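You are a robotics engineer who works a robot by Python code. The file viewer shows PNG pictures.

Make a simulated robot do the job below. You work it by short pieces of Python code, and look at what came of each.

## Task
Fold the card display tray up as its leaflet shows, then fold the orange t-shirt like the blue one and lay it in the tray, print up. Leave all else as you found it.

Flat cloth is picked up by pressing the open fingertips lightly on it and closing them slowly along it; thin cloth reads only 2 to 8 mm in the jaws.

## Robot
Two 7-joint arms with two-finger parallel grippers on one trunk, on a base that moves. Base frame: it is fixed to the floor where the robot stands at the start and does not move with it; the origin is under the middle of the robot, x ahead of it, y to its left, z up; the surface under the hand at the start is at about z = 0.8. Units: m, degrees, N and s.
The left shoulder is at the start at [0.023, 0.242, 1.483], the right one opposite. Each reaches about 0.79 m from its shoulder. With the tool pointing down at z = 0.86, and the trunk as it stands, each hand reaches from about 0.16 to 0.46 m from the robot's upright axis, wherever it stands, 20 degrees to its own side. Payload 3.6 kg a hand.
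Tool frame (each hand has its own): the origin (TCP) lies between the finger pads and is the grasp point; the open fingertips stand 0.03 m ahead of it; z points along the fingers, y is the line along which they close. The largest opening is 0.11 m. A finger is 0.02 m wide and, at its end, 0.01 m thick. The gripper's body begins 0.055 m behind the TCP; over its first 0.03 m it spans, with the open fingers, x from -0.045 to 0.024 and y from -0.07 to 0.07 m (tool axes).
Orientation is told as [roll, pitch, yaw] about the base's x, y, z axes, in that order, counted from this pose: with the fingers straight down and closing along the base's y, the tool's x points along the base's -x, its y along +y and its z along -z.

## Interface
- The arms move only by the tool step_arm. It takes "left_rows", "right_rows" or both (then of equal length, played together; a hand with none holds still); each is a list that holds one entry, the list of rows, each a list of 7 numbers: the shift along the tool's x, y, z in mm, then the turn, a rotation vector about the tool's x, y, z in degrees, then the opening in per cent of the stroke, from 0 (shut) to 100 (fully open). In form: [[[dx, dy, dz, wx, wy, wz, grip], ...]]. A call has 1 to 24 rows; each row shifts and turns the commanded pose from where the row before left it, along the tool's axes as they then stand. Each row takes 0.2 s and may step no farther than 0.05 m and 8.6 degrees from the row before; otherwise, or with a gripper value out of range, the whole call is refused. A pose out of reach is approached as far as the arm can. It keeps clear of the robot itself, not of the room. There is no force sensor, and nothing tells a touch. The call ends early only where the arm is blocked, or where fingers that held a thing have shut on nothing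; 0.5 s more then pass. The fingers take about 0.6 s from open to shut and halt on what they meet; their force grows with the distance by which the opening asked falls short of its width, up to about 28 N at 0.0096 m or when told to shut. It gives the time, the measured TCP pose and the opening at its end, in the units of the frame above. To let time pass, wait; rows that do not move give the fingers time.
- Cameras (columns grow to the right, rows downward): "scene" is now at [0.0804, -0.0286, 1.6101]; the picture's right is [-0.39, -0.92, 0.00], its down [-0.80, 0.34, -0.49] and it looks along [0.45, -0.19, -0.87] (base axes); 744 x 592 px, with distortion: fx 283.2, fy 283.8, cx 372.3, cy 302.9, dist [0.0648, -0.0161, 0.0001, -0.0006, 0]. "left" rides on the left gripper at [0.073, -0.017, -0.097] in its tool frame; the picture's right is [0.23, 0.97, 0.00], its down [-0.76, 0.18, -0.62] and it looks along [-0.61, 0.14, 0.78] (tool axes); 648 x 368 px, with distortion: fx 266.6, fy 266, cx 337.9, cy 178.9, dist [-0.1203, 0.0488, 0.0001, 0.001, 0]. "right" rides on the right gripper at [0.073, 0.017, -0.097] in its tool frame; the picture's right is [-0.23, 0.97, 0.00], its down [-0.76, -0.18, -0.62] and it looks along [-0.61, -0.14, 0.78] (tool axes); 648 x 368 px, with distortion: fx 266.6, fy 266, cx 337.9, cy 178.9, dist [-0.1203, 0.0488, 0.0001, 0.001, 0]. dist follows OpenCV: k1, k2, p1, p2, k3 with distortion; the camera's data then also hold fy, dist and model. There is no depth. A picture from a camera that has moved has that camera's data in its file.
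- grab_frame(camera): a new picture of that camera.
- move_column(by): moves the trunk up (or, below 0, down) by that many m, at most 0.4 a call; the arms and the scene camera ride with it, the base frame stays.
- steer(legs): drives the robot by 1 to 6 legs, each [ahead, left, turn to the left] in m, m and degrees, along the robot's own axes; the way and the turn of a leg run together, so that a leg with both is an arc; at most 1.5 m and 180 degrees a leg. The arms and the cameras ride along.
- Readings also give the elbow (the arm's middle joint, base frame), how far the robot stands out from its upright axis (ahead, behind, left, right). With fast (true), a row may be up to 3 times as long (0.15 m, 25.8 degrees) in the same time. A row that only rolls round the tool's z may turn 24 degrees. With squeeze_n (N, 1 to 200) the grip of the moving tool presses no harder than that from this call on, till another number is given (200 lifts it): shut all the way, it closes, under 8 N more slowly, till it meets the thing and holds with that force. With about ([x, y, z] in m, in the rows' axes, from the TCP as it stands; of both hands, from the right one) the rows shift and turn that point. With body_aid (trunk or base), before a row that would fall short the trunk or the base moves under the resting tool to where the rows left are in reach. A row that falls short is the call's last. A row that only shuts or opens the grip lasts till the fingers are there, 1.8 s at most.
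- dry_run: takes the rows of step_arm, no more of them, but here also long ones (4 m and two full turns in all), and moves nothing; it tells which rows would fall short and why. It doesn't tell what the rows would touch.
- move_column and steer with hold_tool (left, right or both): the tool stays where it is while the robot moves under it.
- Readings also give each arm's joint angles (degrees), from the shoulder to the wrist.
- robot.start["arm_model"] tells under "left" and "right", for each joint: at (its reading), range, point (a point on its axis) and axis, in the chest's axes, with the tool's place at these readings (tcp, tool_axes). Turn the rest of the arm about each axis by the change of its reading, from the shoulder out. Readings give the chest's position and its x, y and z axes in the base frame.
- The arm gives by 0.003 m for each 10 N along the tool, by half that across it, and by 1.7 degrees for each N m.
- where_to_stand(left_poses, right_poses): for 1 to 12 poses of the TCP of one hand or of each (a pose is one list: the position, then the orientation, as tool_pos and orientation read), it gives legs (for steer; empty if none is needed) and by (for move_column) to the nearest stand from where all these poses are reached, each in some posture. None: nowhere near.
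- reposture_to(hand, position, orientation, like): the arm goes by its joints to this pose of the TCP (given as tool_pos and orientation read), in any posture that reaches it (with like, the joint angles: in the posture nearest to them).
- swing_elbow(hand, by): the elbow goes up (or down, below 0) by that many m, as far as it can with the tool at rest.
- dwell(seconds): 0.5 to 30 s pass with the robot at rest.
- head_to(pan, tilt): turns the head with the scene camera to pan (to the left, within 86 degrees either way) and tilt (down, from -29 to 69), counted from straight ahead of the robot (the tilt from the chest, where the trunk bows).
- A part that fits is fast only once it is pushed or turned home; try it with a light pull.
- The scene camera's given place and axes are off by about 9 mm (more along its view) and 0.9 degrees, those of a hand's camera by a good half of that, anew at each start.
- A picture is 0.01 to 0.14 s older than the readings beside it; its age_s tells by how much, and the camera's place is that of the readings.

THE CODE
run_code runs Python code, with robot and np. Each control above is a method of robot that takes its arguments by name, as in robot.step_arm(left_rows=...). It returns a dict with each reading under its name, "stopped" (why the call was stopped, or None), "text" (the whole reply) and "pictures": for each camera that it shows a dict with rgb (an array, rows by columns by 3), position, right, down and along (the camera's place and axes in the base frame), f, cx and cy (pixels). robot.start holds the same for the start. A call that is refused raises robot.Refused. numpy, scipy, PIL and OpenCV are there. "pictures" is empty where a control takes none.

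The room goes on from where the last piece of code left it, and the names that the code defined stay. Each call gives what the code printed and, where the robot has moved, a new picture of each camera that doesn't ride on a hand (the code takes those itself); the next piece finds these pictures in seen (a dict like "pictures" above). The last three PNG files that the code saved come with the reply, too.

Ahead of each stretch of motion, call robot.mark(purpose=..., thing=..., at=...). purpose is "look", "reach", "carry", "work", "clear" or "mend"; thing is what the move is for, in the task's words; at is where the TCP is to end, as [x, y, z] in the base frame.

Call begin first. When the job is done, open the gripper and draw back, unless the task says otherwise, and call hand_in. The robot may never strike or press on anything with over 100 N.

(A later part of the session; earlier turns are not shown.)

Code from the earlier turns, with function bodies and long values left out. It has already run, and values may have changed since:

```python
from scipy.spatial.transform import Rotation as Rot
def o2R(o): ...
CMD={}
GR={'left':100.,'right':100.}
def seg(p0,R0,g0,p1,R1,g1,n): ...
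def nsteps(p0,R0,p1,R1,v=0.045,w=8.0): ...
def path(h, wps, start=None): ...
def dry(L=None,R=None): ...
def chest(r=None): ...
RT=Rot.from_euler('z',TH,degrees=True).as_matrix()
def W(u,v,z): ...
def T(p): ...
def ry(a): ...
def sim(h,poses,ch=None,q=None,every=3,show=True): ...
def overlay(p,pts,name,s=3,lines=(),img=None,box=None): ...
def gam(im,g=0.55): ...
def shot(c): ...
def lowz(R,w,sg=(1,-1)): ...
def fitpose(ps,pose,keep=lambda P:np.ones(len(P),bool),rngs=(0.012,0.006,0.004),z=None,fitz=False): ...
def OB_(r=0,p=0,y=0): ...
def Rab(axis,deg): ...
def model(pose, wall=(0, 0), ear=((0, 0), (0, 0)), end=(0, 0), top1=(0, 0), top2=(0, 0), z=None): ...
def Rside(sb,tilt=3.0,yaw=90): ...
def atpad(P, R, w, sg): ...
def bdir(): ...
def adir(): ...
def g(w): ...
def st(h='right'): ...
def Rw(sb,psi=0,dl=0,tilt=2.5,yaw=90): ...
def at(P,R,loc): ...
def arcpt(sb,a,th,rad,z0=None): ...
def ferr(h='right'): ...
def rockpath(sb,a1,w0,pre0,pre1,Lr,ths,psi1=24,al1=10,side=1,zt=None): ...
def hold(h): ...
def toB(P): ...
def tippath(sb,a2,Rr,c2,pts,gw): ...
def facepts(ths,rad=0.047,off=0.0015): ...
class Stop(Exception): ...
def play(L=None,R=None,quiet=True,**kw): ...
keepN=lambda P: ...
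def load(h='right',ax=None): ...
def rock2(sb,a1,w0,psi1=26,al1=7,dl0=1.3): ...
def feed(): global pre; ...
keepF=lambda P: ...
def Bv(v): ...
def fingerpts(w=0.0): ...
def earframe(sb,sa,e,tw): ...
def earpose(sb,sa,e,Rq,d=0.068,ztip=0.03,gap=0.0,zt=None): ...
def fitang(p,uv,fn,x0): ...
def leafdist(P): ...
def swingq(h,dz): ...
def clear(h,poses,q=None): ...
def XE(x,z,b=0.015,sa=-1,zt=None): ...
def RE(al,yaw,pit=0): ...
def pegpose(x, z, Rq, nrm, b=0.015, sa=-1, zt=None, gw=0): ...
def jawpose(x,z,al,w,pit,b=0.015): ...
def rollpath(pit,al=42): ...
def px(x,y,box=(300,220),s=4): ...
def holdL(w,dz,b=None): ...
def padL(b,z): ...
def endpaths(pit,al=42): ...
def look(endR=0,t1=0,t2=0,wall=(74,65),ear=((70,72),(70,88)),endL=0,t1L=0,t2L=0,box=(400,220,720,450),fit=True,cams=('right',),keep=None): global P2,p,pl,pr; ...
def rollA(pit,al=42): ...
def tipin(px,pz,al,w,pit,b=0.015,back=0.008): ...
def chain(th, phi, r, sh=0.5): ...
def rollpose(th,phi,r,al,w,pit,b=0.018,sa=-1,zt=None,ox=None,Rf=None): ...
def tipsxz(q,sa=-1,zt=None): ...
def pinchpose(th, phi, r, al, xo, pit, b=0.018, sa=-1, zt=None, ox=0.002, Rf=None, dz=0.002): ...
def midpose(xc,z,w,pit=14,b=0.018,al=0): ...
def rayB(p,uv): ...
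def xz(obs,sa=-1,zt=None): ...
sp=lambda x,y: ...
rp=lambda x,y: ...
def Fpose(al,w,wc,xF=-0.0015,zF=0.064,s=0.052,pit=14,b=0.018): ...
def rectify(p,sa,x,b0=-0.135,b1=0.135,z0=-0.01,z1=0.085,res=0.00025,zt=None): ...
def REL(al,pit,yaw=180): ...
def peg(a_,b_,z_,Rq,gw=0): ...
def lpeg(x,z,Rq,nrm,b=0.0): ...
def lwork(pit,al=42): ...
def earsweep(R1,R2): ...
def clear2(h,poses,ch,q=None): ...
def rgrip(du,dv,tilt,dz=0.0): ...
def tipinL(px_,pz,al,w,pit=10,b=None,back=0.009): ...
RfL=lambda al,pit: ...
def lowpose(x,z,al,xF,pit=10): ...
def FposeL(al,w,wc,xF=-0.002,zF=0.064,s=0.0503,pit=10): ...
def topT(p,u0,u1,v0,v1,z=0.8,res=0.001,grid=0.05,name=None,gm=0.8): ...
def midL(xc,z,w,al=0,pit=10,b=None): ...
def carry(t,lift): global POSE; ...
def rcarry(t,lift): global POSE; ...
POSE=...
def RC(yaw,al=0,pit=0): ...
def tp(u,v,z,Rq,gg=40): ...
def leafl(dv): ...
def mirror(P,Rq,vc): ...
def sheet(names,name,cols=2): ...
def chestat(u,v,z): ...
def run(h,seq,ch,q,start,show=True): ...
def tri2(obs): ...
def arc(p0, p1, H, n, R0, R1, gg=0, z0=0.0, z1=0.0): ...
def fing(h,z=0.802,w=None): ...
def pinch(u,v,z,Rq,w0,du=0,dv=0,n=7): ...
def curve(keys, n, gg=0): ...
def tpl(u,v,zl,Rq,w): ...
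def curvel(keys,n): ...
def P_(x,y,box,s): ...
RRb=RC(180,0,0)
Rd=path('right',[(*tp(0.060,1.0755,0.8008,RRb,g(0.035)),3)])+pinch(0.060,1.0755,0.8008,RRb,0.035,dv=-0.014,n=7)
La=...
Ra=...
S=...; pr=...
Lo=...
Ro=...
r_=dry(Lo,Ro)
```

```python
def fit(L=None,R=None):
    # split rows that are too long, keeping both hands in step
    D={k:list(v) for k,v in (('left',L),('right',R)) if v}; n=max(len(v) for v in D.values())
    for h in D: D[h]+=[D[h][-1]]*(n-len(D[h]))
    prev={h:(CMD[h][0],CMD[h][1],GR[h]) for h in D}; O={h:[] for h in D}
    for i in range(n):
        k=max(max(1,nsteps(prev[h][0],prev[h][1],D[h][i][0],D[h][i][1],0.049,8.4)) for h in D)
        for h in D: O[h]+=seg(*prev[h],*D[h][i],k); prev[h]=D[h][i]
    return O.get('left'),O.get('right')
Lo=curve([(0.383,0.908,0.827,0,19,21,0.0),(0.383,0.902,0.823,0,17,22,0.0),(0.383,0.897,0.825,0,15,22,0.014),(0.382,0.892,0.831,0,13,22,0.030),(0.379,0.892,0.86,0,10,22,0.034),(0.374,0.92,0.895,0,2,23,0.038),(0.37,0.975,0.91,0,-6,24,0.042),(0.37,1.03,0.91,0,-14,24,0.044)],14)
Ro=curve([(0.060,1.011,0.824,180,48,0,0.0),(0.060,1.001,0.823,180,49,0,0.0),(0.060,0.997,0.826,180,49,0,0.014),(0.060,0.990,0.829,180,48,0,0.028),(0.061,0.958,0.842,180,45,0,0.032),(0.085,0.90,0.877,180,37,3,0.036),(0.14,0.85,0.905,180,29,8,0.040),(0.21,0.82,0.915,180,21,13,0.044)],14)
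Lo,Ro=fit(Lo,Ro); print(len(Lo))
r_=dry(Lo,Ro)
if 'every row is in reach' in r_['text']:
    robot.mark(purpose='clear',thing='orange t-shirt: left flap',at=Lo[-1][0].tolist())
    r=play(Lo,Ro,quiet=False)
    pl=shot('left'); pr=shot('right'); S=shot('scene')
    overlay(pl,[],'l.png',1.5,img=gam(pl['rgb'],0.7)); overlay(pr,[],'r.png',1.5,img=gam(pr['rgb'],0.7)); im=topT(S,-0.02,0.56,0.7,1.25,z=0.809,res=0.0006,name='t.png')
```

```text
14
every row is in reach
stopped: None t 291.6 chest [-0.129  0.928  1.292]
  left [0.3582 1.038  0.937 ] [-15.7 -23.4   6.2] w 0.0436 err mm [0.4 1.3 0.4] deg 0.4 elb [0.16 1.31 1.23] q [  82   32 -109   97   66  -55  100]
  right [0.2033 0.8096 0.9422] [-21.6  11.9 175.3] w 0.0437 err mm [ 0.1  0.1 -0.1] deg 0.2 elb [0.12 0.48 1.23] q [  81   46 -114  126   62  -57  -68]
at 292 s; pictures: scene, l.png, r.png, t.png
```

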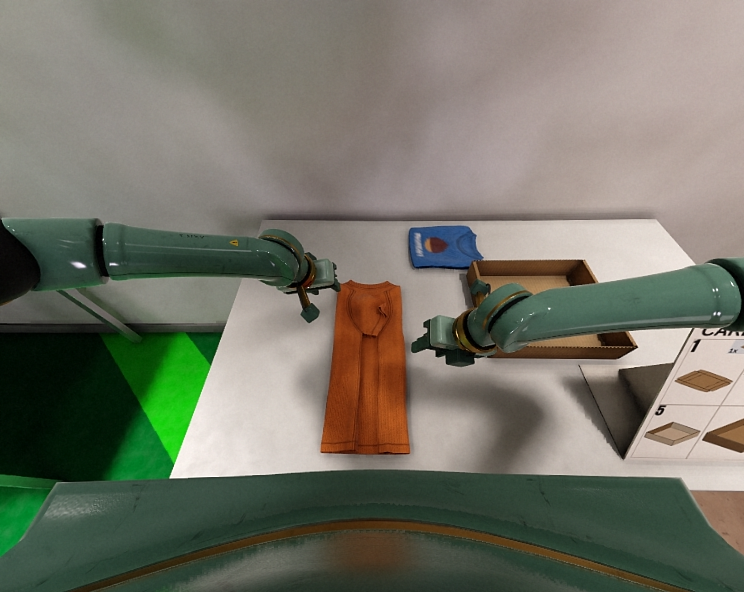

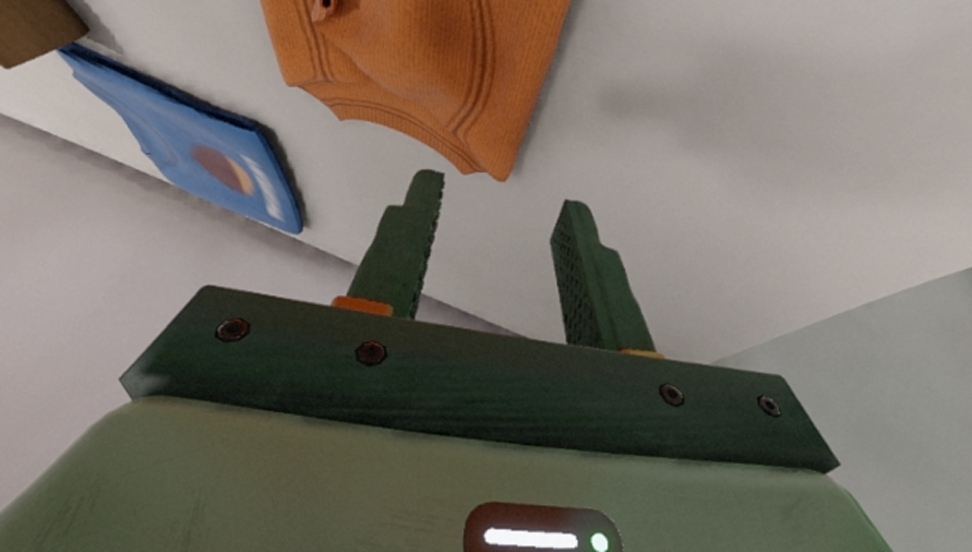

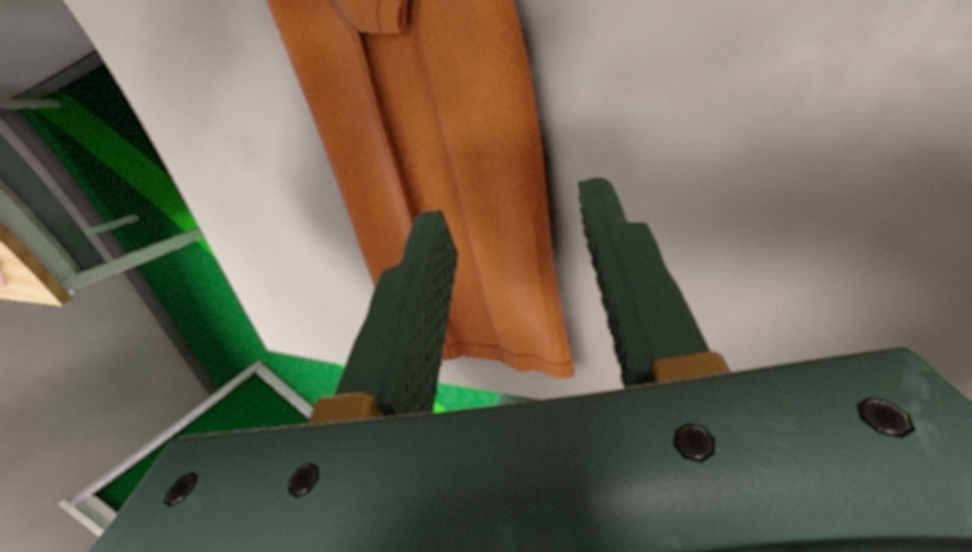

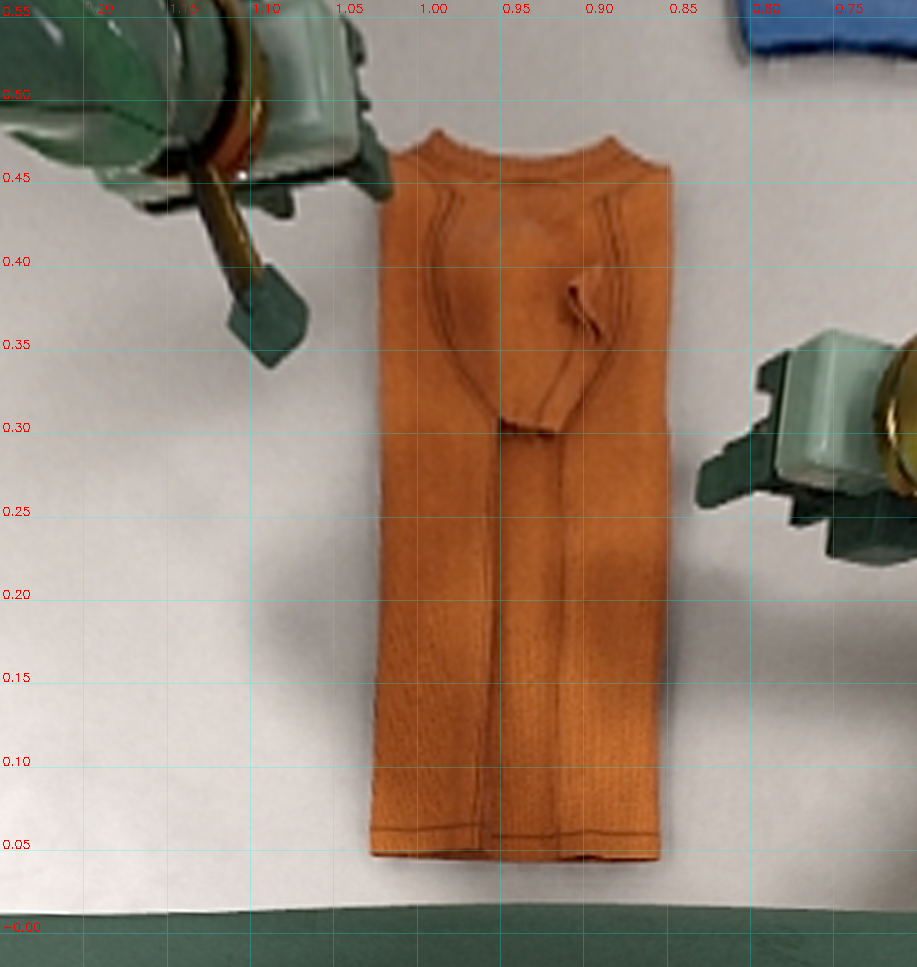

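```python
from scipy.interpolate import PchipInterpolator
def Rhalf(sg,phi,psi,lam,ang=20):
    # sg=-1 right hand (outside is -v), +1 left hand
    a=np.radians(ang); e=np.array([np.cos(a),-sg*np.sin(a),0]); c0=np.array([np.sin(a),sg*np.cos(a),0])
    l=np.radians(lam); z0=np.sin(l)*e-np.cos(l)*np.array([0,0,1.]); y0=sg*c0; x0=np.cross(y0,z0)
    R0=np.c_[x0,y0,z0]; ax=np.cross([0,0,1.],c0)
    return RT@ry(-phi)@Rot.from_rotvec(ax*np.radians(psi)).as_matrix()@R0
def handpts(p_,R_,w=0.004,h='right'):
    cy=0.017 if h=='right' else -0.017
    P=[[x,y,z] for x in(-0.045,0.024) for y in(-0.07,0.07) for z in(-0.055,-0.085)]
    P+=[[0.073+dx,cy+dy,-0.097+dz] for dx in(-.018,.018) for dy in(-.018,.018) for dz in(-.02,.01)]
    P+=[[x,y,z] for x in(-0.06,0.03) for y in(-0.06,0.06) for z in(-0.10,-0.13)]
    P+=[[0.055*np.cos(t),0.055*np.sin(t),z] for t in np.arange(0,6.28,0.8) for z in(-0.19,-0.24)]
    return T(np.array(P)@R_.T+p_)
def traygap(Q,pose=None):
    pose=POSE if pose is None else pose
    d=np.c_[np.abs(Q[:,0]-pose[0])-0.133,np.abs(Q[:,1]-pose[1])-0.149,Q[:,2]-0.866]
    return (np.linalg.norm(np.maximum(d,0),axis=1)+np.minimum(d.max(1),0)).min()
def halfpath(sg,v0,v1,lam,keys,n):
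    K=np.array(keys,float); f=PchipInterpolator(np.linspace(0,1,len(K)),K); out=[]
    for u,z,s,phi,psi in f(np.linspace(0,1,n+1)[1:]): out.append(tp(u,v0+(v1-v0)*s,z,Rhalf(sg,phi,psi,lam),0))
    return out
HK=[(0.443,0.808,0,0,0),(0.425,0.842,0.05,26,18),(0.37,0.905,0.2,50,36),(0.27,0.968,0.45,76,55),(0.18,0.935,0.7,102,76),(0.12,0.878,0.87,128,96),(0.088,0.845,0.95,154,116)]
for zc,lam in((1.293,24),(1.222,11)):
    ch=chestat(-0.154,0.926,zc); print('chest',zc)
    for h,sg,v0,v1 in(('right',-1,0.866,0.872),('left',1,1.004,1.010)):
        st0=tp(0.443,v0,0.808,Rhalf(sg,0,0,lam),0)
        P=path(h,[tp(0.40,v0,0.90,RC(90 if h=='right' else -10,0,lam),40),st0])
        q,e=sim(h,P,ch=ch,show=False); print(h,'at pinch',np.round(q),'err %.4f'%e)
        H=halfpath(sg,v0,v1,lam,HK,24)+[tp(0.064,v1,0.826,Rhalf(sg,180,135,lam),0)]
        q2,e=sim(h,H,ch=ch,q=q,every=4)
        print('  low',np.round([handpts(p_,R_,h=h)[:,2].min()-0.8 for p_,R_,_ in H][::2],3),'tray %.3f'%min(traygap(handpts(p_,R_,h=h)) for p_,R_,_ in H))
        print('  maxstep',round(max(np.linalg.norm(a[0]-b[0]) for a,b in zip(H[:-2],H[1:-1])),3),round(max(np.degrees(Rot.from_matrix(a[1]@b[1].T).magnitude()) for a,b in zip(H[:-2],H[1:-1])),1))
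        if h=='right': clear2(h,H,ch,q=q)
```

```text
chest 1.293
right at pinch [ 60.   8. -84.  49.  65. -56.  46.] err 0.0000
0 [0.428 0.86  0.84 ] q [ 59  13 -85  58  57 -50  51] err 0.0000 elb [0.14 0.64 1.12] wr [0.34 0.82 1.  ]
4 [0.396 0.852 0.872] q [ 46  28 -76  80  20 -28  64] err 0.0000 elb [0.09 0.56 1.08] wr [0.27 0.76 0.98]
8 [0.329 0.847 0.931] q [ 26  37 -58  96  -8  -4  59] err 0.0000 elb [0.   0.52 1.05] wr [0.2  0.71 0.98]
12 [0.232 0.843 0.963] q [ 10  40 -46 102 -25  29  38] err 0.0000 elb [-0.07  0.5   1.04] wr [0.14 0.67 0.95]
16 [0.159 0.841 0.919] q [ 12  40 -52  89 -41  61  13] err 0.0000 elb [-0.06  0.5   1.04] wr [0.14 0.65 0.9 ]
20 [0.115 0.842 0.87 ] q [ 18  40 -61  84 -58  70  -2] err 0.0000 elb [-0.04  0.5   1.05] wr [0.15 0.66 0.88]
24 [0.069 0.85  0.845] q [  29   49  -80  111 -108   41   37] err 0.0000 elb [-0.01  0.47  1.09] wr [0.1  0.71 0.97]
  low [ 0.069  0.056  0.049  0.055  0.064  0.079  0.065  0.033  0.008 -0.013
 -0.016 -0.007  0.025] tray 0.036
  maxstep 0.031 6.9
  leaflet dist 0.153 at elb [-0.04  0.5   1.05] ikerr 0.0000 last q [  29.   49.  -80.  111. -108.   41.   37.]
left at pinch [  71.   10. -109.   52.   79.  -45.   50.] err 0.0000
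0 [0.428 1.01  0.84 ] q [  71   15 -110   60   66  -38   60] err 0.0000 elb [0.17 1.22 1.16] wr [0.34 1.05 1.  ]
4 [0.396 1.018 0.872] q [ 55  32 -91  81   9 -25  84] err 0.0000 elb [0.11 1.31 1.12] wr [0.27 1.11 0.98]
8 [0.329 1.026 0.931] q [ 27  40 -58  96 -30  -2  81] err 0.0000 elb [-0.    1.35  1.06] wr [0.2  1.16 0.98]
12 [0.232 1.034 0.963] q [  2  37 -33 101 -45  36  51] err 0.0000 elb [-0.1   1.34  1.03] wr [0.14 1.2  0.95]
16 [0.159 1.038 0.919] q [  4  37 -37  88 -55  70  18] err 0.0000 elb [-0.09  1.34  1.03] wr [0.14 1.23 0.9 ]
20 [0.115 1.039 0.87 ] q [ 11  39 -47  83 -70  80  -1] err 0.0000 elb [-0.06  1.35  1.04] wr [0.15 1.23 0.88]
24 [0.069 1.032 0.845] q [  13   50  -59  111 -111   53   25] err 0.0000 elb [-0.06  1.39  1.08] wr [0.1  1.17 0.97]
  low [ 0.069  0.056  0.049  0.055  0.064  0.079  0.065  0.033  0.008 -0.013
 -0.016 -0.007  0.025] tray 0.295
  maxstep 0.031 6.9
chest 1.222
right at pinch [  81.    8. -104.   54.  100.  -69.   50.] err 0.0000
0 [0.433 0.862 0.843] q [  82   14 -105   64   91  -61   55] err 0.0000 elb [0.2  0.64 1.14] wr [0.38 0.84 1.02]
4 [0.4   0.854 0.877] q [  78   32 -102   94   50  -41   73] err 0.0000 elb [0.17 0.54 1.13] wr [0.3  0.77 1.02]
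8 [0.331 0.848 0.937] q [ 64  49 -90 115  15 -28  76] err 0.0000 elb [0.1  0.47 1.1 ] wr [0.22 0.72 1.02]
12 [0.232 0.843 0.97 ] q [ 37  59 -70 127 -23  -5  70] err 0.0000 elb [0.01 0.43 1.07] wr [0.14 0.68 1.  ]
16 [0.157 0.841 0.925] q [ 14  56 -53 120 -44  28  42] err 0.0000 elb [-0.05  0.44  1.03] wr [0.12 0.66 0.94]
20 [0.111 0.842 0.875] q [ 19  56 -61 116 -61  38  27] err 0.0000 elb [-0.04  0.44  1.03] wr [0.12 0.66 0.92]
24 [0.062 0.85  0.847] q [  25   56  -75  135 -152   45   76] err 0.0000 elb [-0.03  0.44  1.03] wr [0.05 0.71 0.98]
  low [0.085 0.086 0.082 0.087 0.095 0.109 0.094 0.063 0.036 0.013 0.007 0.016
 0.032] tray 0.085
  maxstep 0.031 6.9
  leaflet dist 0.099 at elb [0.13 0.5  1.11] ikerr 0.0000 last q [  25.   56.  -75.  135. -152.   45.   76.]
left at pinch [  82.   11. -105.   56.  100.  -68.   50.] err 0.0000
0 [0.433 1.008 0.843] q [  83   16 -106   66   92  -60   54] err 0.0000 elb [0.2  1.23 1.14] wr [0.38 1.03 1.02]
4 [0.4   1.017 0.877] q [  78   35 -102   95   51  -40   70] err 0.0000 elb [0.16 1.32 1.13] wr [0.3  1.1  1.02]
8 [0.331 1.026 0.937] q [ 64  52 -89 115  16 -25  73] err 0.0000 elb [0.08 1.4  1.1 ] wr [0.22 1.15 1.02]
12 [0.232 1.033 0.97 ] q [ 32  62 -64 126 -22   1  66] err 0.0000 elb [-0.01  1.43  1.07] wr [0.14 1.2  1.  ]
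16 [0.157 1.038 0.925] q [ 12  59 -50 119 -39  33  36] err 0.0000 elb [-0.06  1.42  1.04] wr [0.12 1.22 0.94]
20 [0.111 1.038 0.875] q [ 15  59 -57 115 -57  43  21] err 0.0000 elb [-0.05  1.42  1.04] wr [0.12 1.22 0.92]
24 [0.062 1.032 0.847] q [  23   62  -73  135 -144   40   70] err 0.0000 elb [-0.04  1.43  1.06] wr [0.05 1.17 0.98]
  low [0.085 0.086 0.082 0.087 0.095 0.109 0.094 0.063 0.036 0.013 0.007 0.016
 0.032] tray 0.287
  maxstep 0.031 6.9
at 292 s; pictures: none, as the robot has not moved
```

```python
def toRC(R_):
    M=RT.T@R_@o2R([0,0,0]).T; a,b,c=Rot.from_matrix(M).as_euler('XYZ',degrees=True); return np.round([c,a,-b],1)
def boxpts(p_,R_):
    P=[[x,y,z] for x in np.linspace(-0.045,0.024,5) for y in np.linspace(-0.07,0.07,9) for z in(-0.055,-0.07,-0.085)]
    P+=[[x,y,z] for x in np.linspace(-0.06,0.03,5) for y in np.linspace(-0.06,0.06,7) for z in(-0.10,-0.13)]
    return np.array(P)@R_.T+p_
from scipy.spatial.distance import cdist
def hgap(a,b): return cdist(boxpts(a[0],a[1]),boxpts(b[0],b[1])).min()
for ang,ps in((20,0),(25,5),(30,5)):
    a=tp(0.443,0.864,0.808,Rhalf(-1,0,ps,25,ang)); b=tp(0.443,1.006,0.808,Rhalf(1,0,ps,25,ang))
    print(ang,ps,toRC(a[1]),toRC(b[1]),'gap %.3f'%hgap(a,b),'end',toRC(Rhalf(-1,180,135,25,ang)),toRC(Rhalf(1,180,135,25,ang)))
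print(np.allclose(RC(*toRC(a[1])),a[1],atol=0.01))
topT(S,0.33,0.52,0.8,1.07,z=0.809,res=0.0003,grid=0.02,name='t.png'); topT(pl,0.33,0.52,0.8,1.07,z=0.809,res=0.0003,grid=0.02,name='t2.png');
```

```text
20 0 [21.9  9.1 23.4] [-21.9  -9.1  23.4] gap 0.007 end [165.8  49.4 -10.3] [-165.8  -49.4  -10.3]
25 5 [26.7 15.5 20.5] [-26.7 -15.5  20.5] gap 0.027 end [162.5  49.8  -6.4] [-162.5  -49.8   -6.4]
30 5 [31.8 17.2 19.1] [-31.8 -17.2  19.1] gap 0.031 end [159.3  50.1  -2.6] [-159.3  -50.1   -2.6]
True
at 292 s; pictures: t.png, t2.png
```

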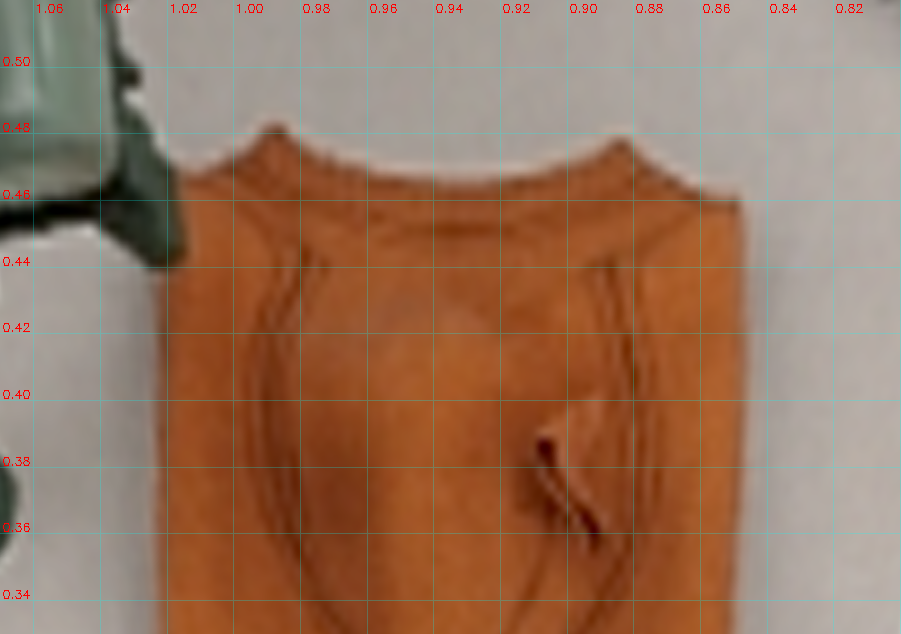

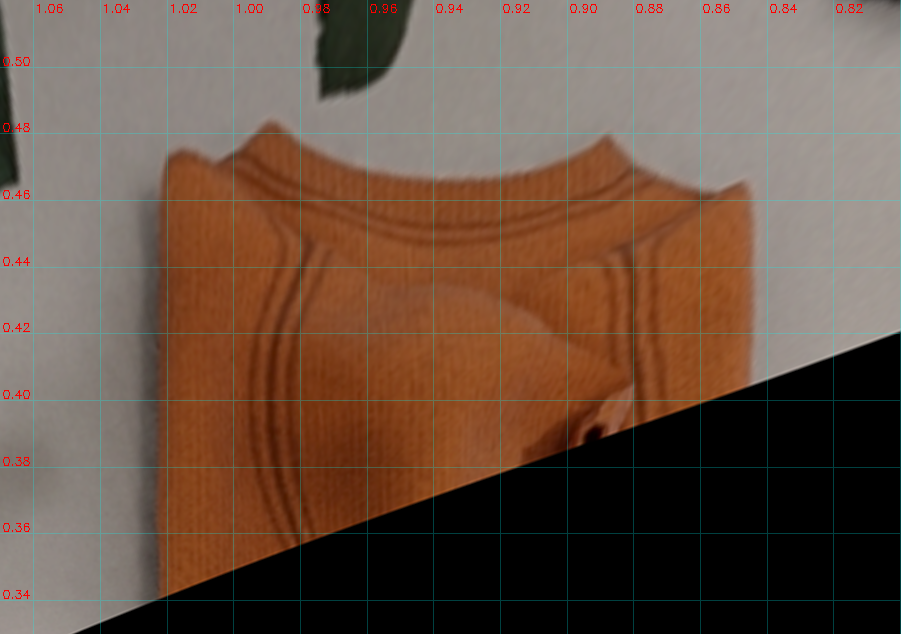

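```python
RHr=RC(26.7,15.5,20.5); RHl=RC(-26.7,-15.5,20.5)
def ipose(sg,u,v,zl,Rq,w,gg=None):
    # (u,v): centre of the INNER finger's pad end; zl: its lowest point. tool y points outward for sg=-1 -> inner finger is +y; 
    yv=(RT.T@Rq)[:,1]; s=1 if yv[1]*sg<0 else -1
    p_=at(W(u,v,0.8),Rq,[0,s*w/2,0.03]); p_[2]=zl-lowz(Rq,w,(s,)); return (p_,Rq,g(w) if gg is None else gg)
hr=ipose(-1,0.438,0.868,0.832,RHr,0.034); hl=ipose(1,0.443,1.001,0.834,RHl,0.034)
cr_=T(hr[0]+RHr@[0,0,.03]); cl_=T(hl[0]+RHl@[0,0,.03]); print(cr_,cl_)
Rin=curve([(0.21,0.82,0.915,180,21,13,0.044),(0.32,0.825,0.915,129,19,16,0.04),(0.41,0.84,0.89,78,17,19,0.036),(*cr_,26.7,15.5,20.5,0.034)],19)
Lin=curve([(0.37,1.03,0.91,0,-14,24,0.044),(0.40,1.03,0.905,-9,-15,23,0.04),(0.432,1.025,0.88,-18,-15,21.5,0.036),(*cl_,-26.7,-15.5,20.5,0.034)],19)
Lin,Rin=fit(Lin,Rin); print(len(Lin),'gap',round(min(hgap(a,b) for a,b in zip(Lin,Rin)),3),'tray',round(min(traygap(handpts(p_,R_)) for p_,R_,_ in Rin),3))
def mir(keys,dv=0,du=0): return [(k[0]+du,1.869+dv-k[1],k[2],-k[3],-k[4],*k[5:]) for k in keys]
HKr=[(0.4395,0.865,0.808,26.7,15.5,20.5),(0.425,0.865,0.842,50,28,21),(0.372,0.866,0.905,72,38,19),(0.272,0.867,0.966,92,44,13),(0.182,0.868,0.937,110,46,7),(0.122,0.869,0.882,128,47,1),(0.09,0.870,0.848,146,48,-3)]
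HR=curve(HKr,21); HL=curve([(k[0]+0.005,1.004+(k[1]-0.865),k[2],-k[3],-k[4],k[5]) for k in HKr],21)
qr,_=sim('right',Rin,show=False); ql,_=sim('left',Lin,show=False)
sim('right',HR+[tp(0.064,0.872,0.826,RC(162,48,-6))],q=qr,every=4); sim('left',HL,q=ql,every=5)
print('gap',round(min(hgap(a,b) for a,b in zip(HL,HR)),3),'low',np.round([handpts(p_,R_)[:,2].min()-0.8 for p_,R_,_ in HR][::2],3),'tray %.3f'%min(traygap(handpts(p_,R_)) for p_,R_,_ in HR)); clear2('right',HR,chest(),q=qr)
r_=dry(Lin[::3]+[Lin[-1]]+HL[::2],Rin[::3]+[Rin[-1]]+HR[::2])
if 'every row is in reach' in r_['text']:
    robot.mark(purpose='reach',thing='orange t-shirt: both shoulder corners',at=Rin[-1][0].tolist())
    r=play(Lin,Rin,quiet=False)
    pl=shot('left'); pr=shot('right'); S=shot('scene')
    overlay(pl,[],'l.png',2,lines=fing('left',0.81),img=gam(pl['rgb'],0.7)); overlay(pr,[],'r.png',2,lines=fing('right',0.808),img=gam(pr['rgb'],0.7));
```

```text
[0.4451547  0.85265017 0.83473473] [0.4501547  1.01634983 0.83673473]
19 gap 0.049 tray 0.112
0 [0.427 0.856 0.841] q [ 64  16 -92  56  79 -44  29] err 0.0000 elb [0.16 0.63 1.14] wr [0.36 0.8  1.01]
4 [0.398 0.85  0.89 ] q [ 65  29 -91  75  82 -37   4] err 0.0000 elb [0.14 0.56 1.15] wr [0.33 0.75 1.04]
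8 [0.309 0.847 0.97 ] q [ 68  45 -91 105  81 -38  -7] err 0.0000 elb [0.11 0.49 1.18] wr [0.26 0.72 1.11]
12 [0.2   0.847 0.969] q [ 63  53 -94 123  73 -35 -22] err 0.0000 elb [0.07 0.45 1.18] wr [0.17 0.71 1.1 ]
16 [0.128 0.847 0.909] q [  57   53 -102  122   67  -27  -49] err 0.0000 elb [0.06 0.45 1.16] wr [0.12 0.71 1.04]
20 [0.092 0.848 0.868] q [  57   50 -111  117   70  -18  -79] err 0.0000 elb [0.06 0.46 1.15] wr [0.1  0.71 0.99]
21 [0.067 0.85  0.846] q [  57   47 -117  114   70  -14  -97] err 0.0000 elb [0.07 0.48 1.14] wr [0.09 0.71 0.97]
0 [0.432 1.013 0.841] q [  69   15 -102   54   87  -38   26] err 0.0000 elb [0.17 1.22 1.15] wr [0.36 1.07 1.01]
5 [0.386 1.021 0.909] q [ 71  33 -99  81  88 -31  -4] err 0.0000 elb [0.14 1.32 1.18] wr [0.32 1.13 1.05]
10 [0.257 1.027 0.986] q [ 74  52 -99 115  84 -32 -20] err 0.0000 elb [0.09 1.4  1.21] wr [0.22 1.16 1.12]
15 [0.147 1.029 0.926] q [  64   56 -106  122   74  -25  -49] err 0.0000 elb [0.05 1.41 1.19] wr [0.14 1.17 1.06]
20 [0.097 1.031 0.868] q [  61   52 -115  116   84  -16  -95] err 0.0000 elb [0.06 1.4  1.16] wr [0.11 1.17 0.99]
gap 0.035 low [0.073 0.084 0.103 0.13  0.165 0.177 0.159 0.134 0.1   0.074 0.052] tray 0.101
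  leaflet dist 0.145 at elb [0.12 0.51 1.17] ikerr 0.0000 last q [  57.   50. -111.  117.   70.  -18.  -79.]
every row is in reach
stopped: None t 296.0 chest [-0.129  0.927  1.293]
  left [0.4403 1.0242 0.8634] [ -5.4 -25.1 -22.8] w 0.0346 err mm [ 0.6  0.4 -0.4] deg 0.2 elb [0.18 1.23 1.18] q [  74   16 -108   56   89  -41   36]
  right [0.434  0.8454 0.8614] [  5.4 -24.8  22.4] w 0.0347 err mm [-0.6  0.3 -0.4] deg 0.4 elb [0.16 0.63 1.15] q [ 67  16 -92  58  78 -50  40]
at 296 s; pictures: scene, l.png, r.png
```

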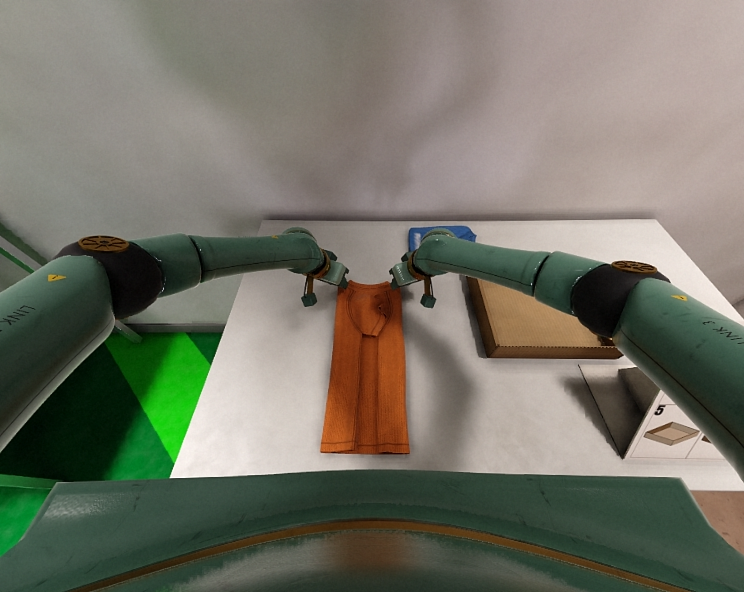

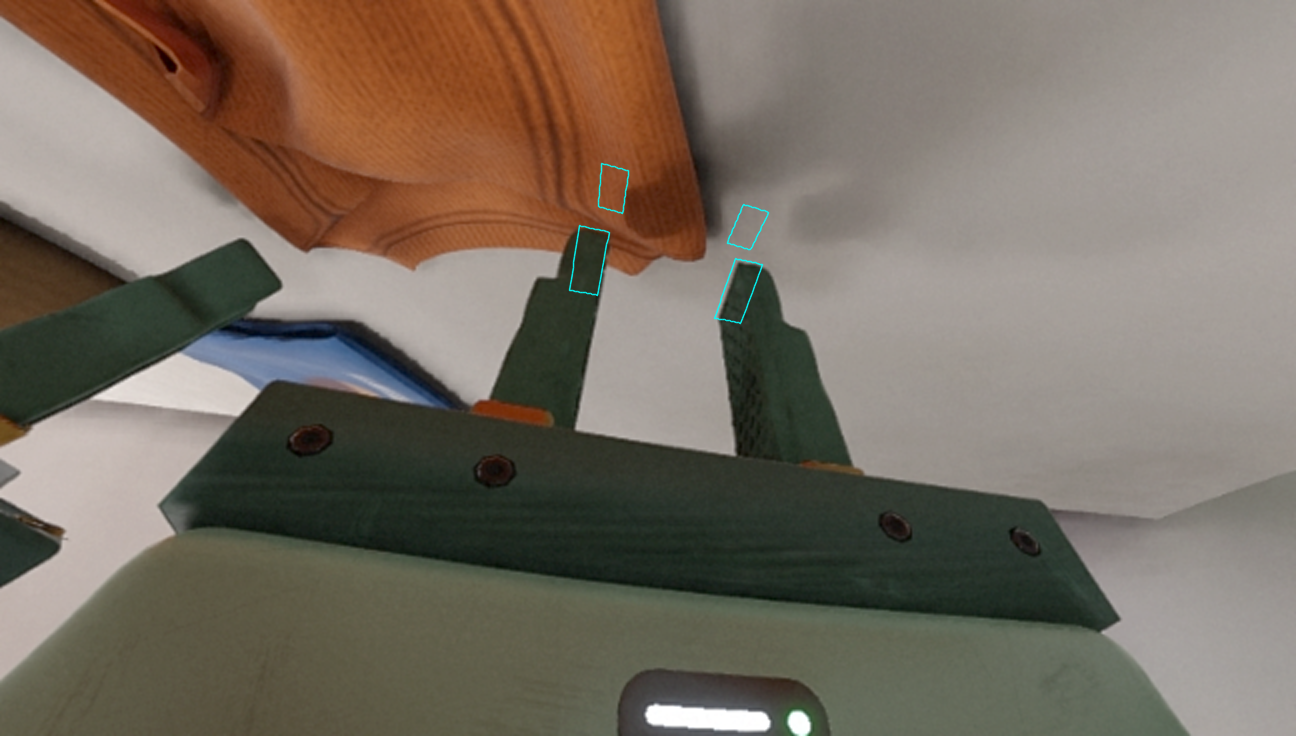

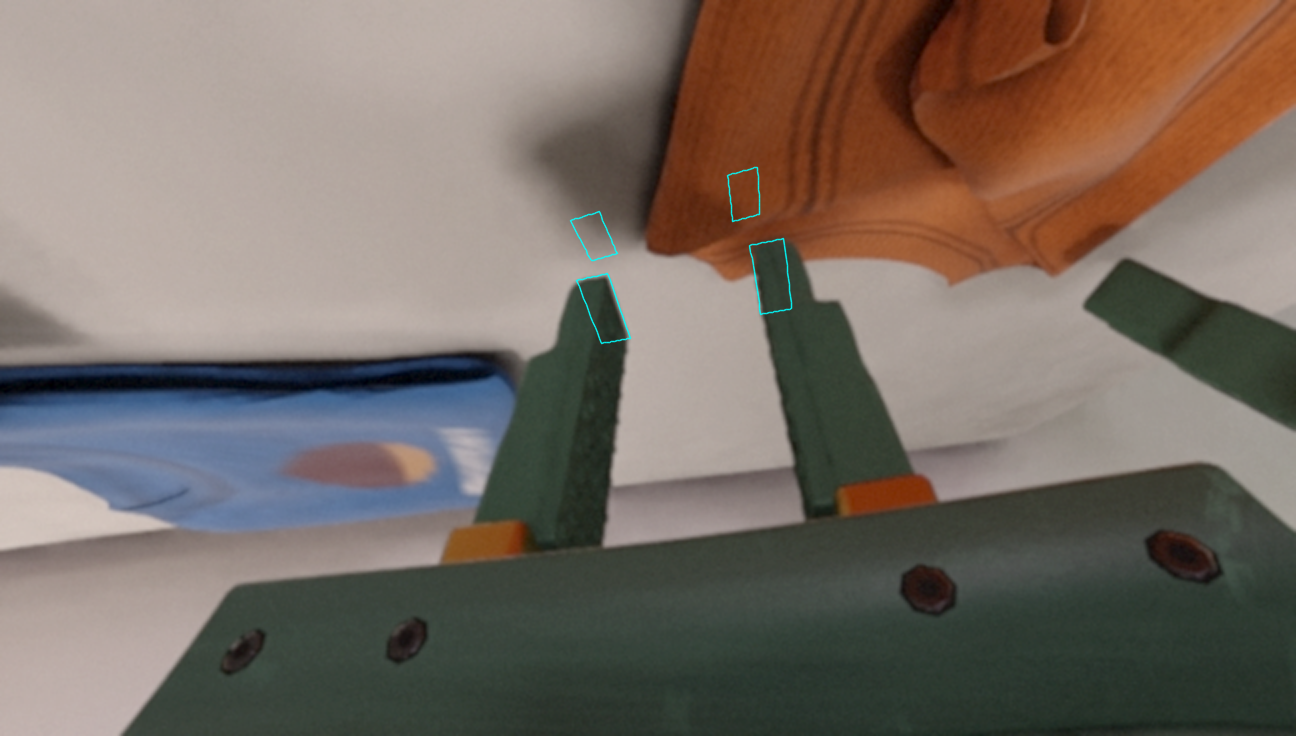

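```python
def ipinch(sg,u,v,zl,Rq,w0,n=7,w1=0.005):
    out=[]
    for i in range(1,n+1):
        w=w0*(1-i/n); out.append(ipose(sg,u,v,zl,Rq,max(w,w1),g(w)))
    return out+[out[-1]]
Rd=path('right',[(*ipose(-1,0.438,0.868,0.812,RHr,0.034),2),(*ipose(-1,0.438,0.868,0.803,RHr,0.034),2),(*ipose(-1,0.438,0.868,0.803,RHr,0.034),1)])+ipinch(-1,0.438,0.868,0.8025,RHr,0.034)
Ld=path('left',[(*ipose(1,0.443,1.001,0.814,RHl,0.034),2),(*ipose(1,0.443,1.001,0.805,RHl,0.034),2),(*ipose(1,0.443,1.001,0.805,RHl,0.034),1)])+ipinch(1,0.443,1.001,0.8045,RHl,0.034)
r_=dry(Ld,Rd)
if 'every row is in reach' in r_['text']:
    robot.mark(purpose='reach',thing='orange t-shirt: pinch both shoulder corners',at=Rd[-1][0].tolist())
    r=play(Ld,Rd); st('right'); st('left')
    pl=shot('left'); pr=shot('right'); S=shot('scene')
    overlay(pl,[],'l.png',2,img=gam(pl['rgb'],0.7)); overlay(pr,[],'r.png',2,img=gam(pr['rgb'],0.7)); im=topT(S,-0.02,0.56,0.7,1.25,z=0.809,res=0.0006,name='t.png')
```

```text
every row is in reach
w 0.0035 err [-0.3 -0.3  0. ] tip [np.float64(0.8025), np.float64(0.8015)] rot [ 0.   0.2 -0.2] t 303.8
w 0.0059 err [0.3 1.2 0.2] tip [np.float64(0.8036), np.float64(0.8048)] rot [-0.3 -0.1  0. ] t 303.8
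at 304 s; pictures: scene, l.png, r.png, t.png
```

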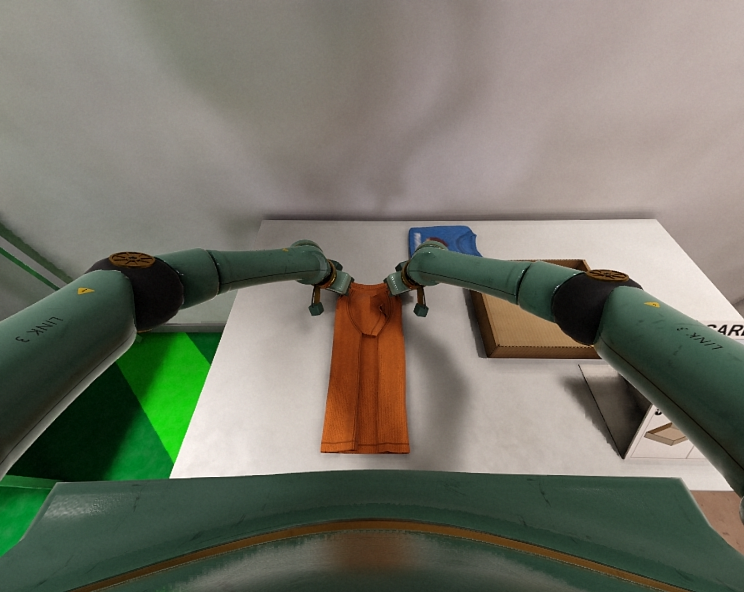

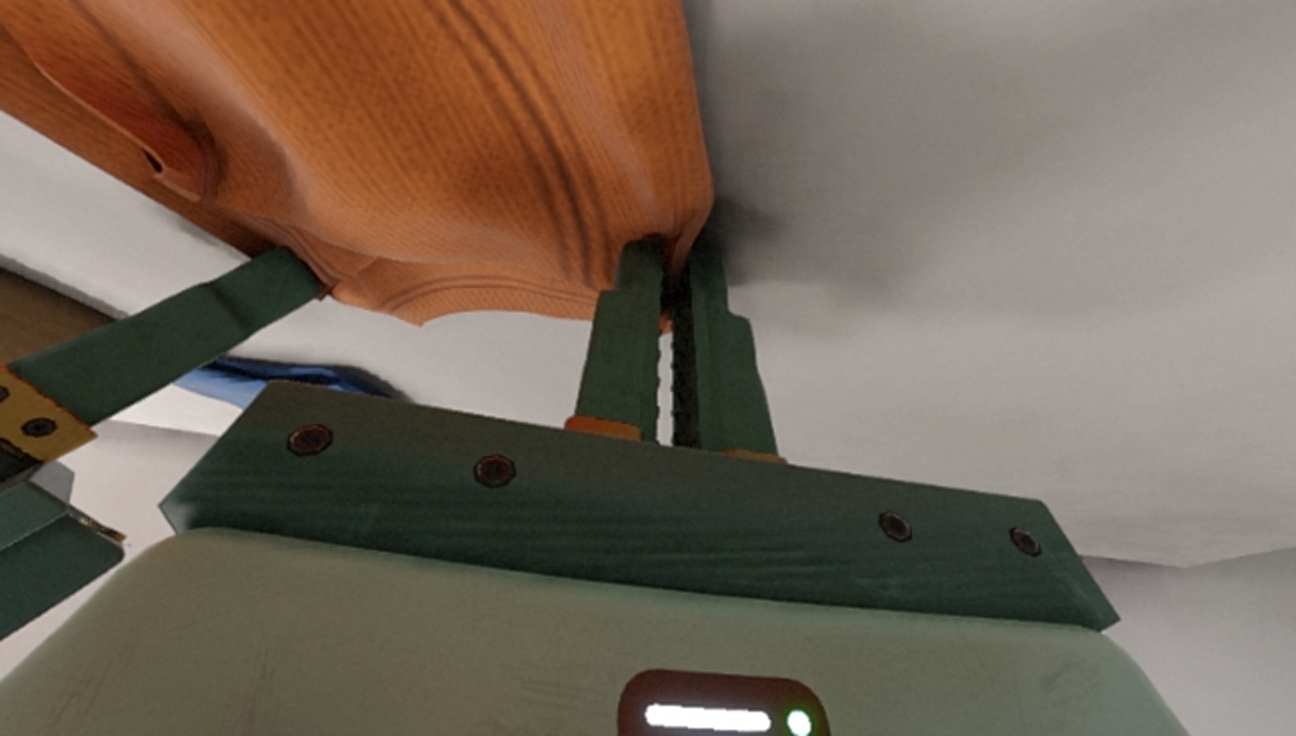

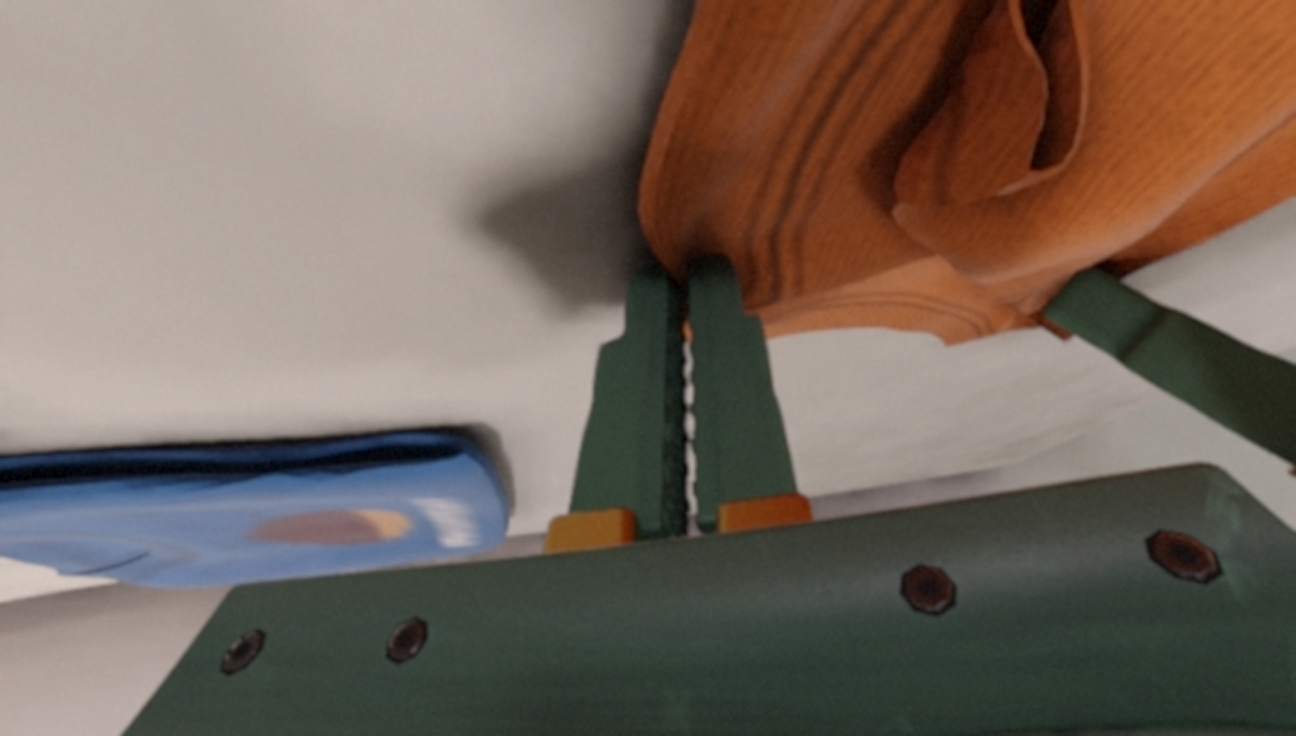

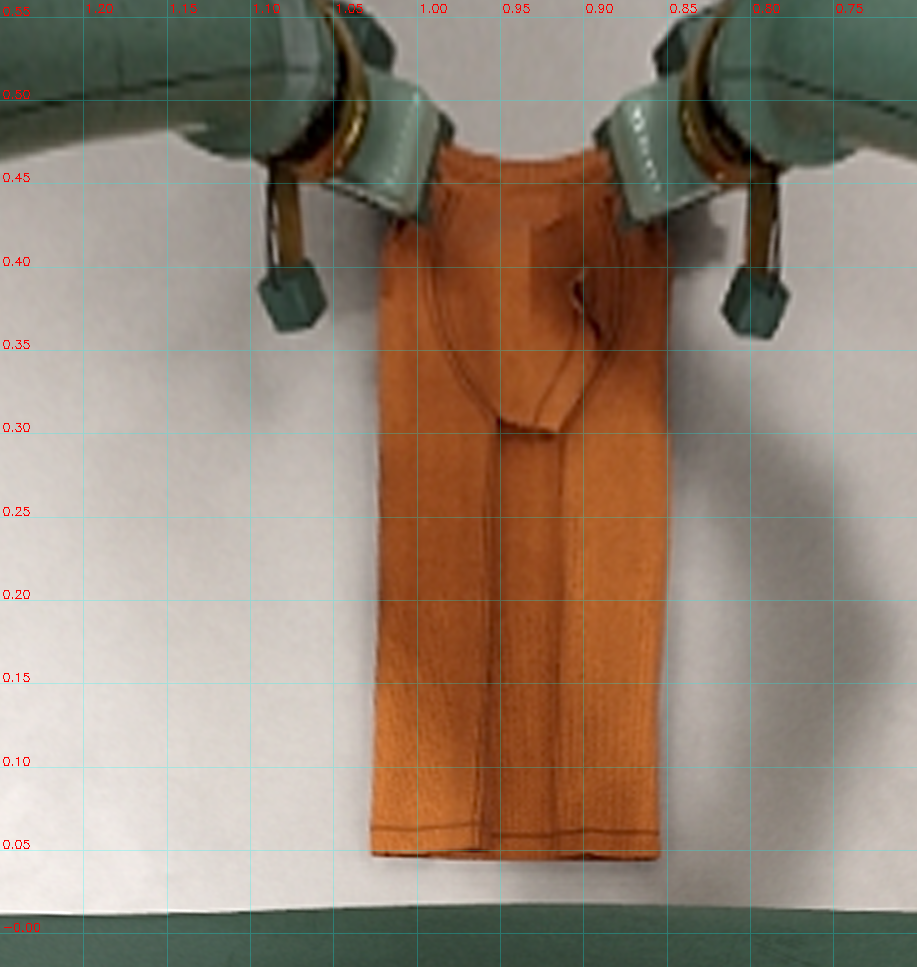

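```python
HKr=[(0.4395,0.865,0.808,26.7,15.5,20.5),(0.425,0.864,0.842,50,28,21),(0.372,0.864,0.905,72,38,19),(0.272,0.865,0.966,92,43,13),(0.182,0.867,0.937,110,45,7),(0.122,0.869,0.882,128,45,1),(0.09,0.870,0.848,146,45,-3)]
dul=[0.005,0.005,0.004,0.004,0.003,0.002,0.002]; vl=[1.004,1.005,1.006,1.007,1.009,1.010,1.011]
HKl=[(k[0]+d,v_,k[2]+0.002,-k[3],-k[4],k[5]) for k,d,v_ in zip(HKr,dul,vl)]
HL,HR=fit(curve(HKl,21),curve(HKr,21)); print(len(HL))
robot.mark(purpose='work',thing='orange t-shirt: fold in half, collar onto hem',at=HR[-1][0].tolist())
r=play(HL,HR,quiet=False)
pl=shot('left'); pr=shot('right'); S=shot('scene')
overlay(pl,[],'l.png',1.5,img=gam(pl['rgb'],0.7)); overlay(pr,[],'r.png',1.5,img=gam(pr['rgb'],0.7)); im=topT(S,-0.02,0.36,0.7,1.2,z=0.812,res=0.0005,name='t.png')
```

```text
21
stopped: None t 308.6 chest [-0.129  0.927  1.292]
  left [0.0937 1.0323 0.8708] [  38.6  -25.2 -156.1] w 0.0038 err mm [ 0.1  0.1 -0.4] deg 0.1 elb [0.08 1.39 1.19] q [  70   50 -126  119   62  -13  -69]
  right [0.0914 0.8489 0.8689] [-38.4 -25.1 155.9] w 0.0032 err mm [-0.1  0.1 -0.3] deg 0.4 elb [0.07 0.47 1.15] q [  59   49 -113  119   60  -22  -65]
at 309 s; pictures: scene, l.png, r.png, t.png
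```

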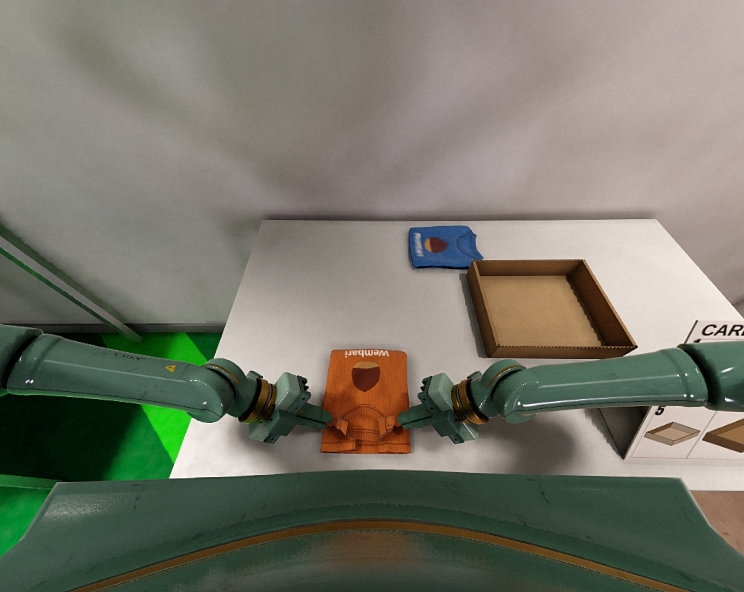

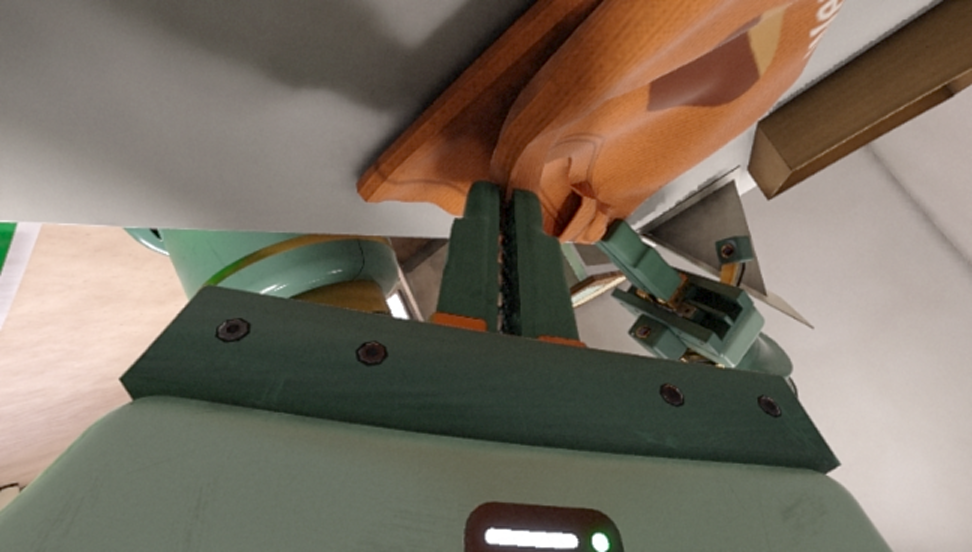

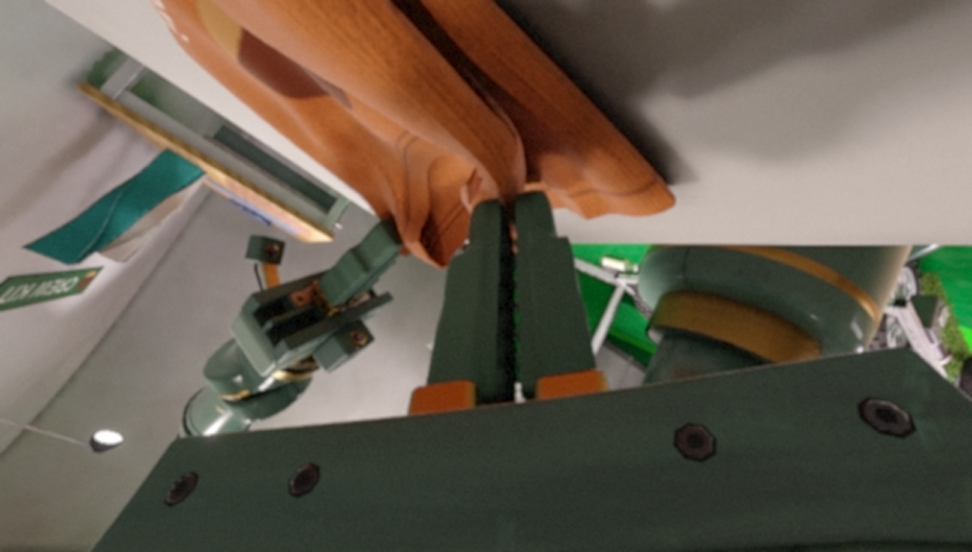

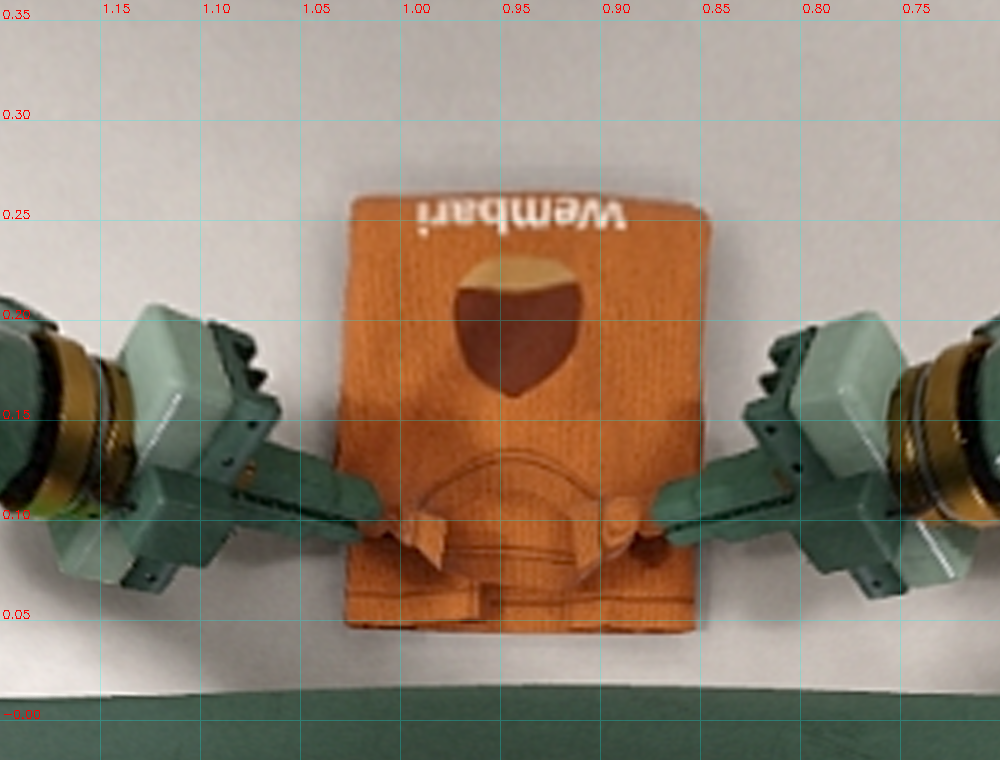

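```python
overlay(S,[],'s.png',10,img=gam(S['rgb'],0.75),box=(310,385,425,460));
overlay(pl,[],'l.png',5,img=gam(pl['rgb'],0.7),box=(280,40,480,190)); overlay(pr,[],'r.png',5,img=gam(pr['rgb'],0.7),box=(210,50,410,200));
```

```text
at 309 s; pictures: s.png, l.png, r.png
```

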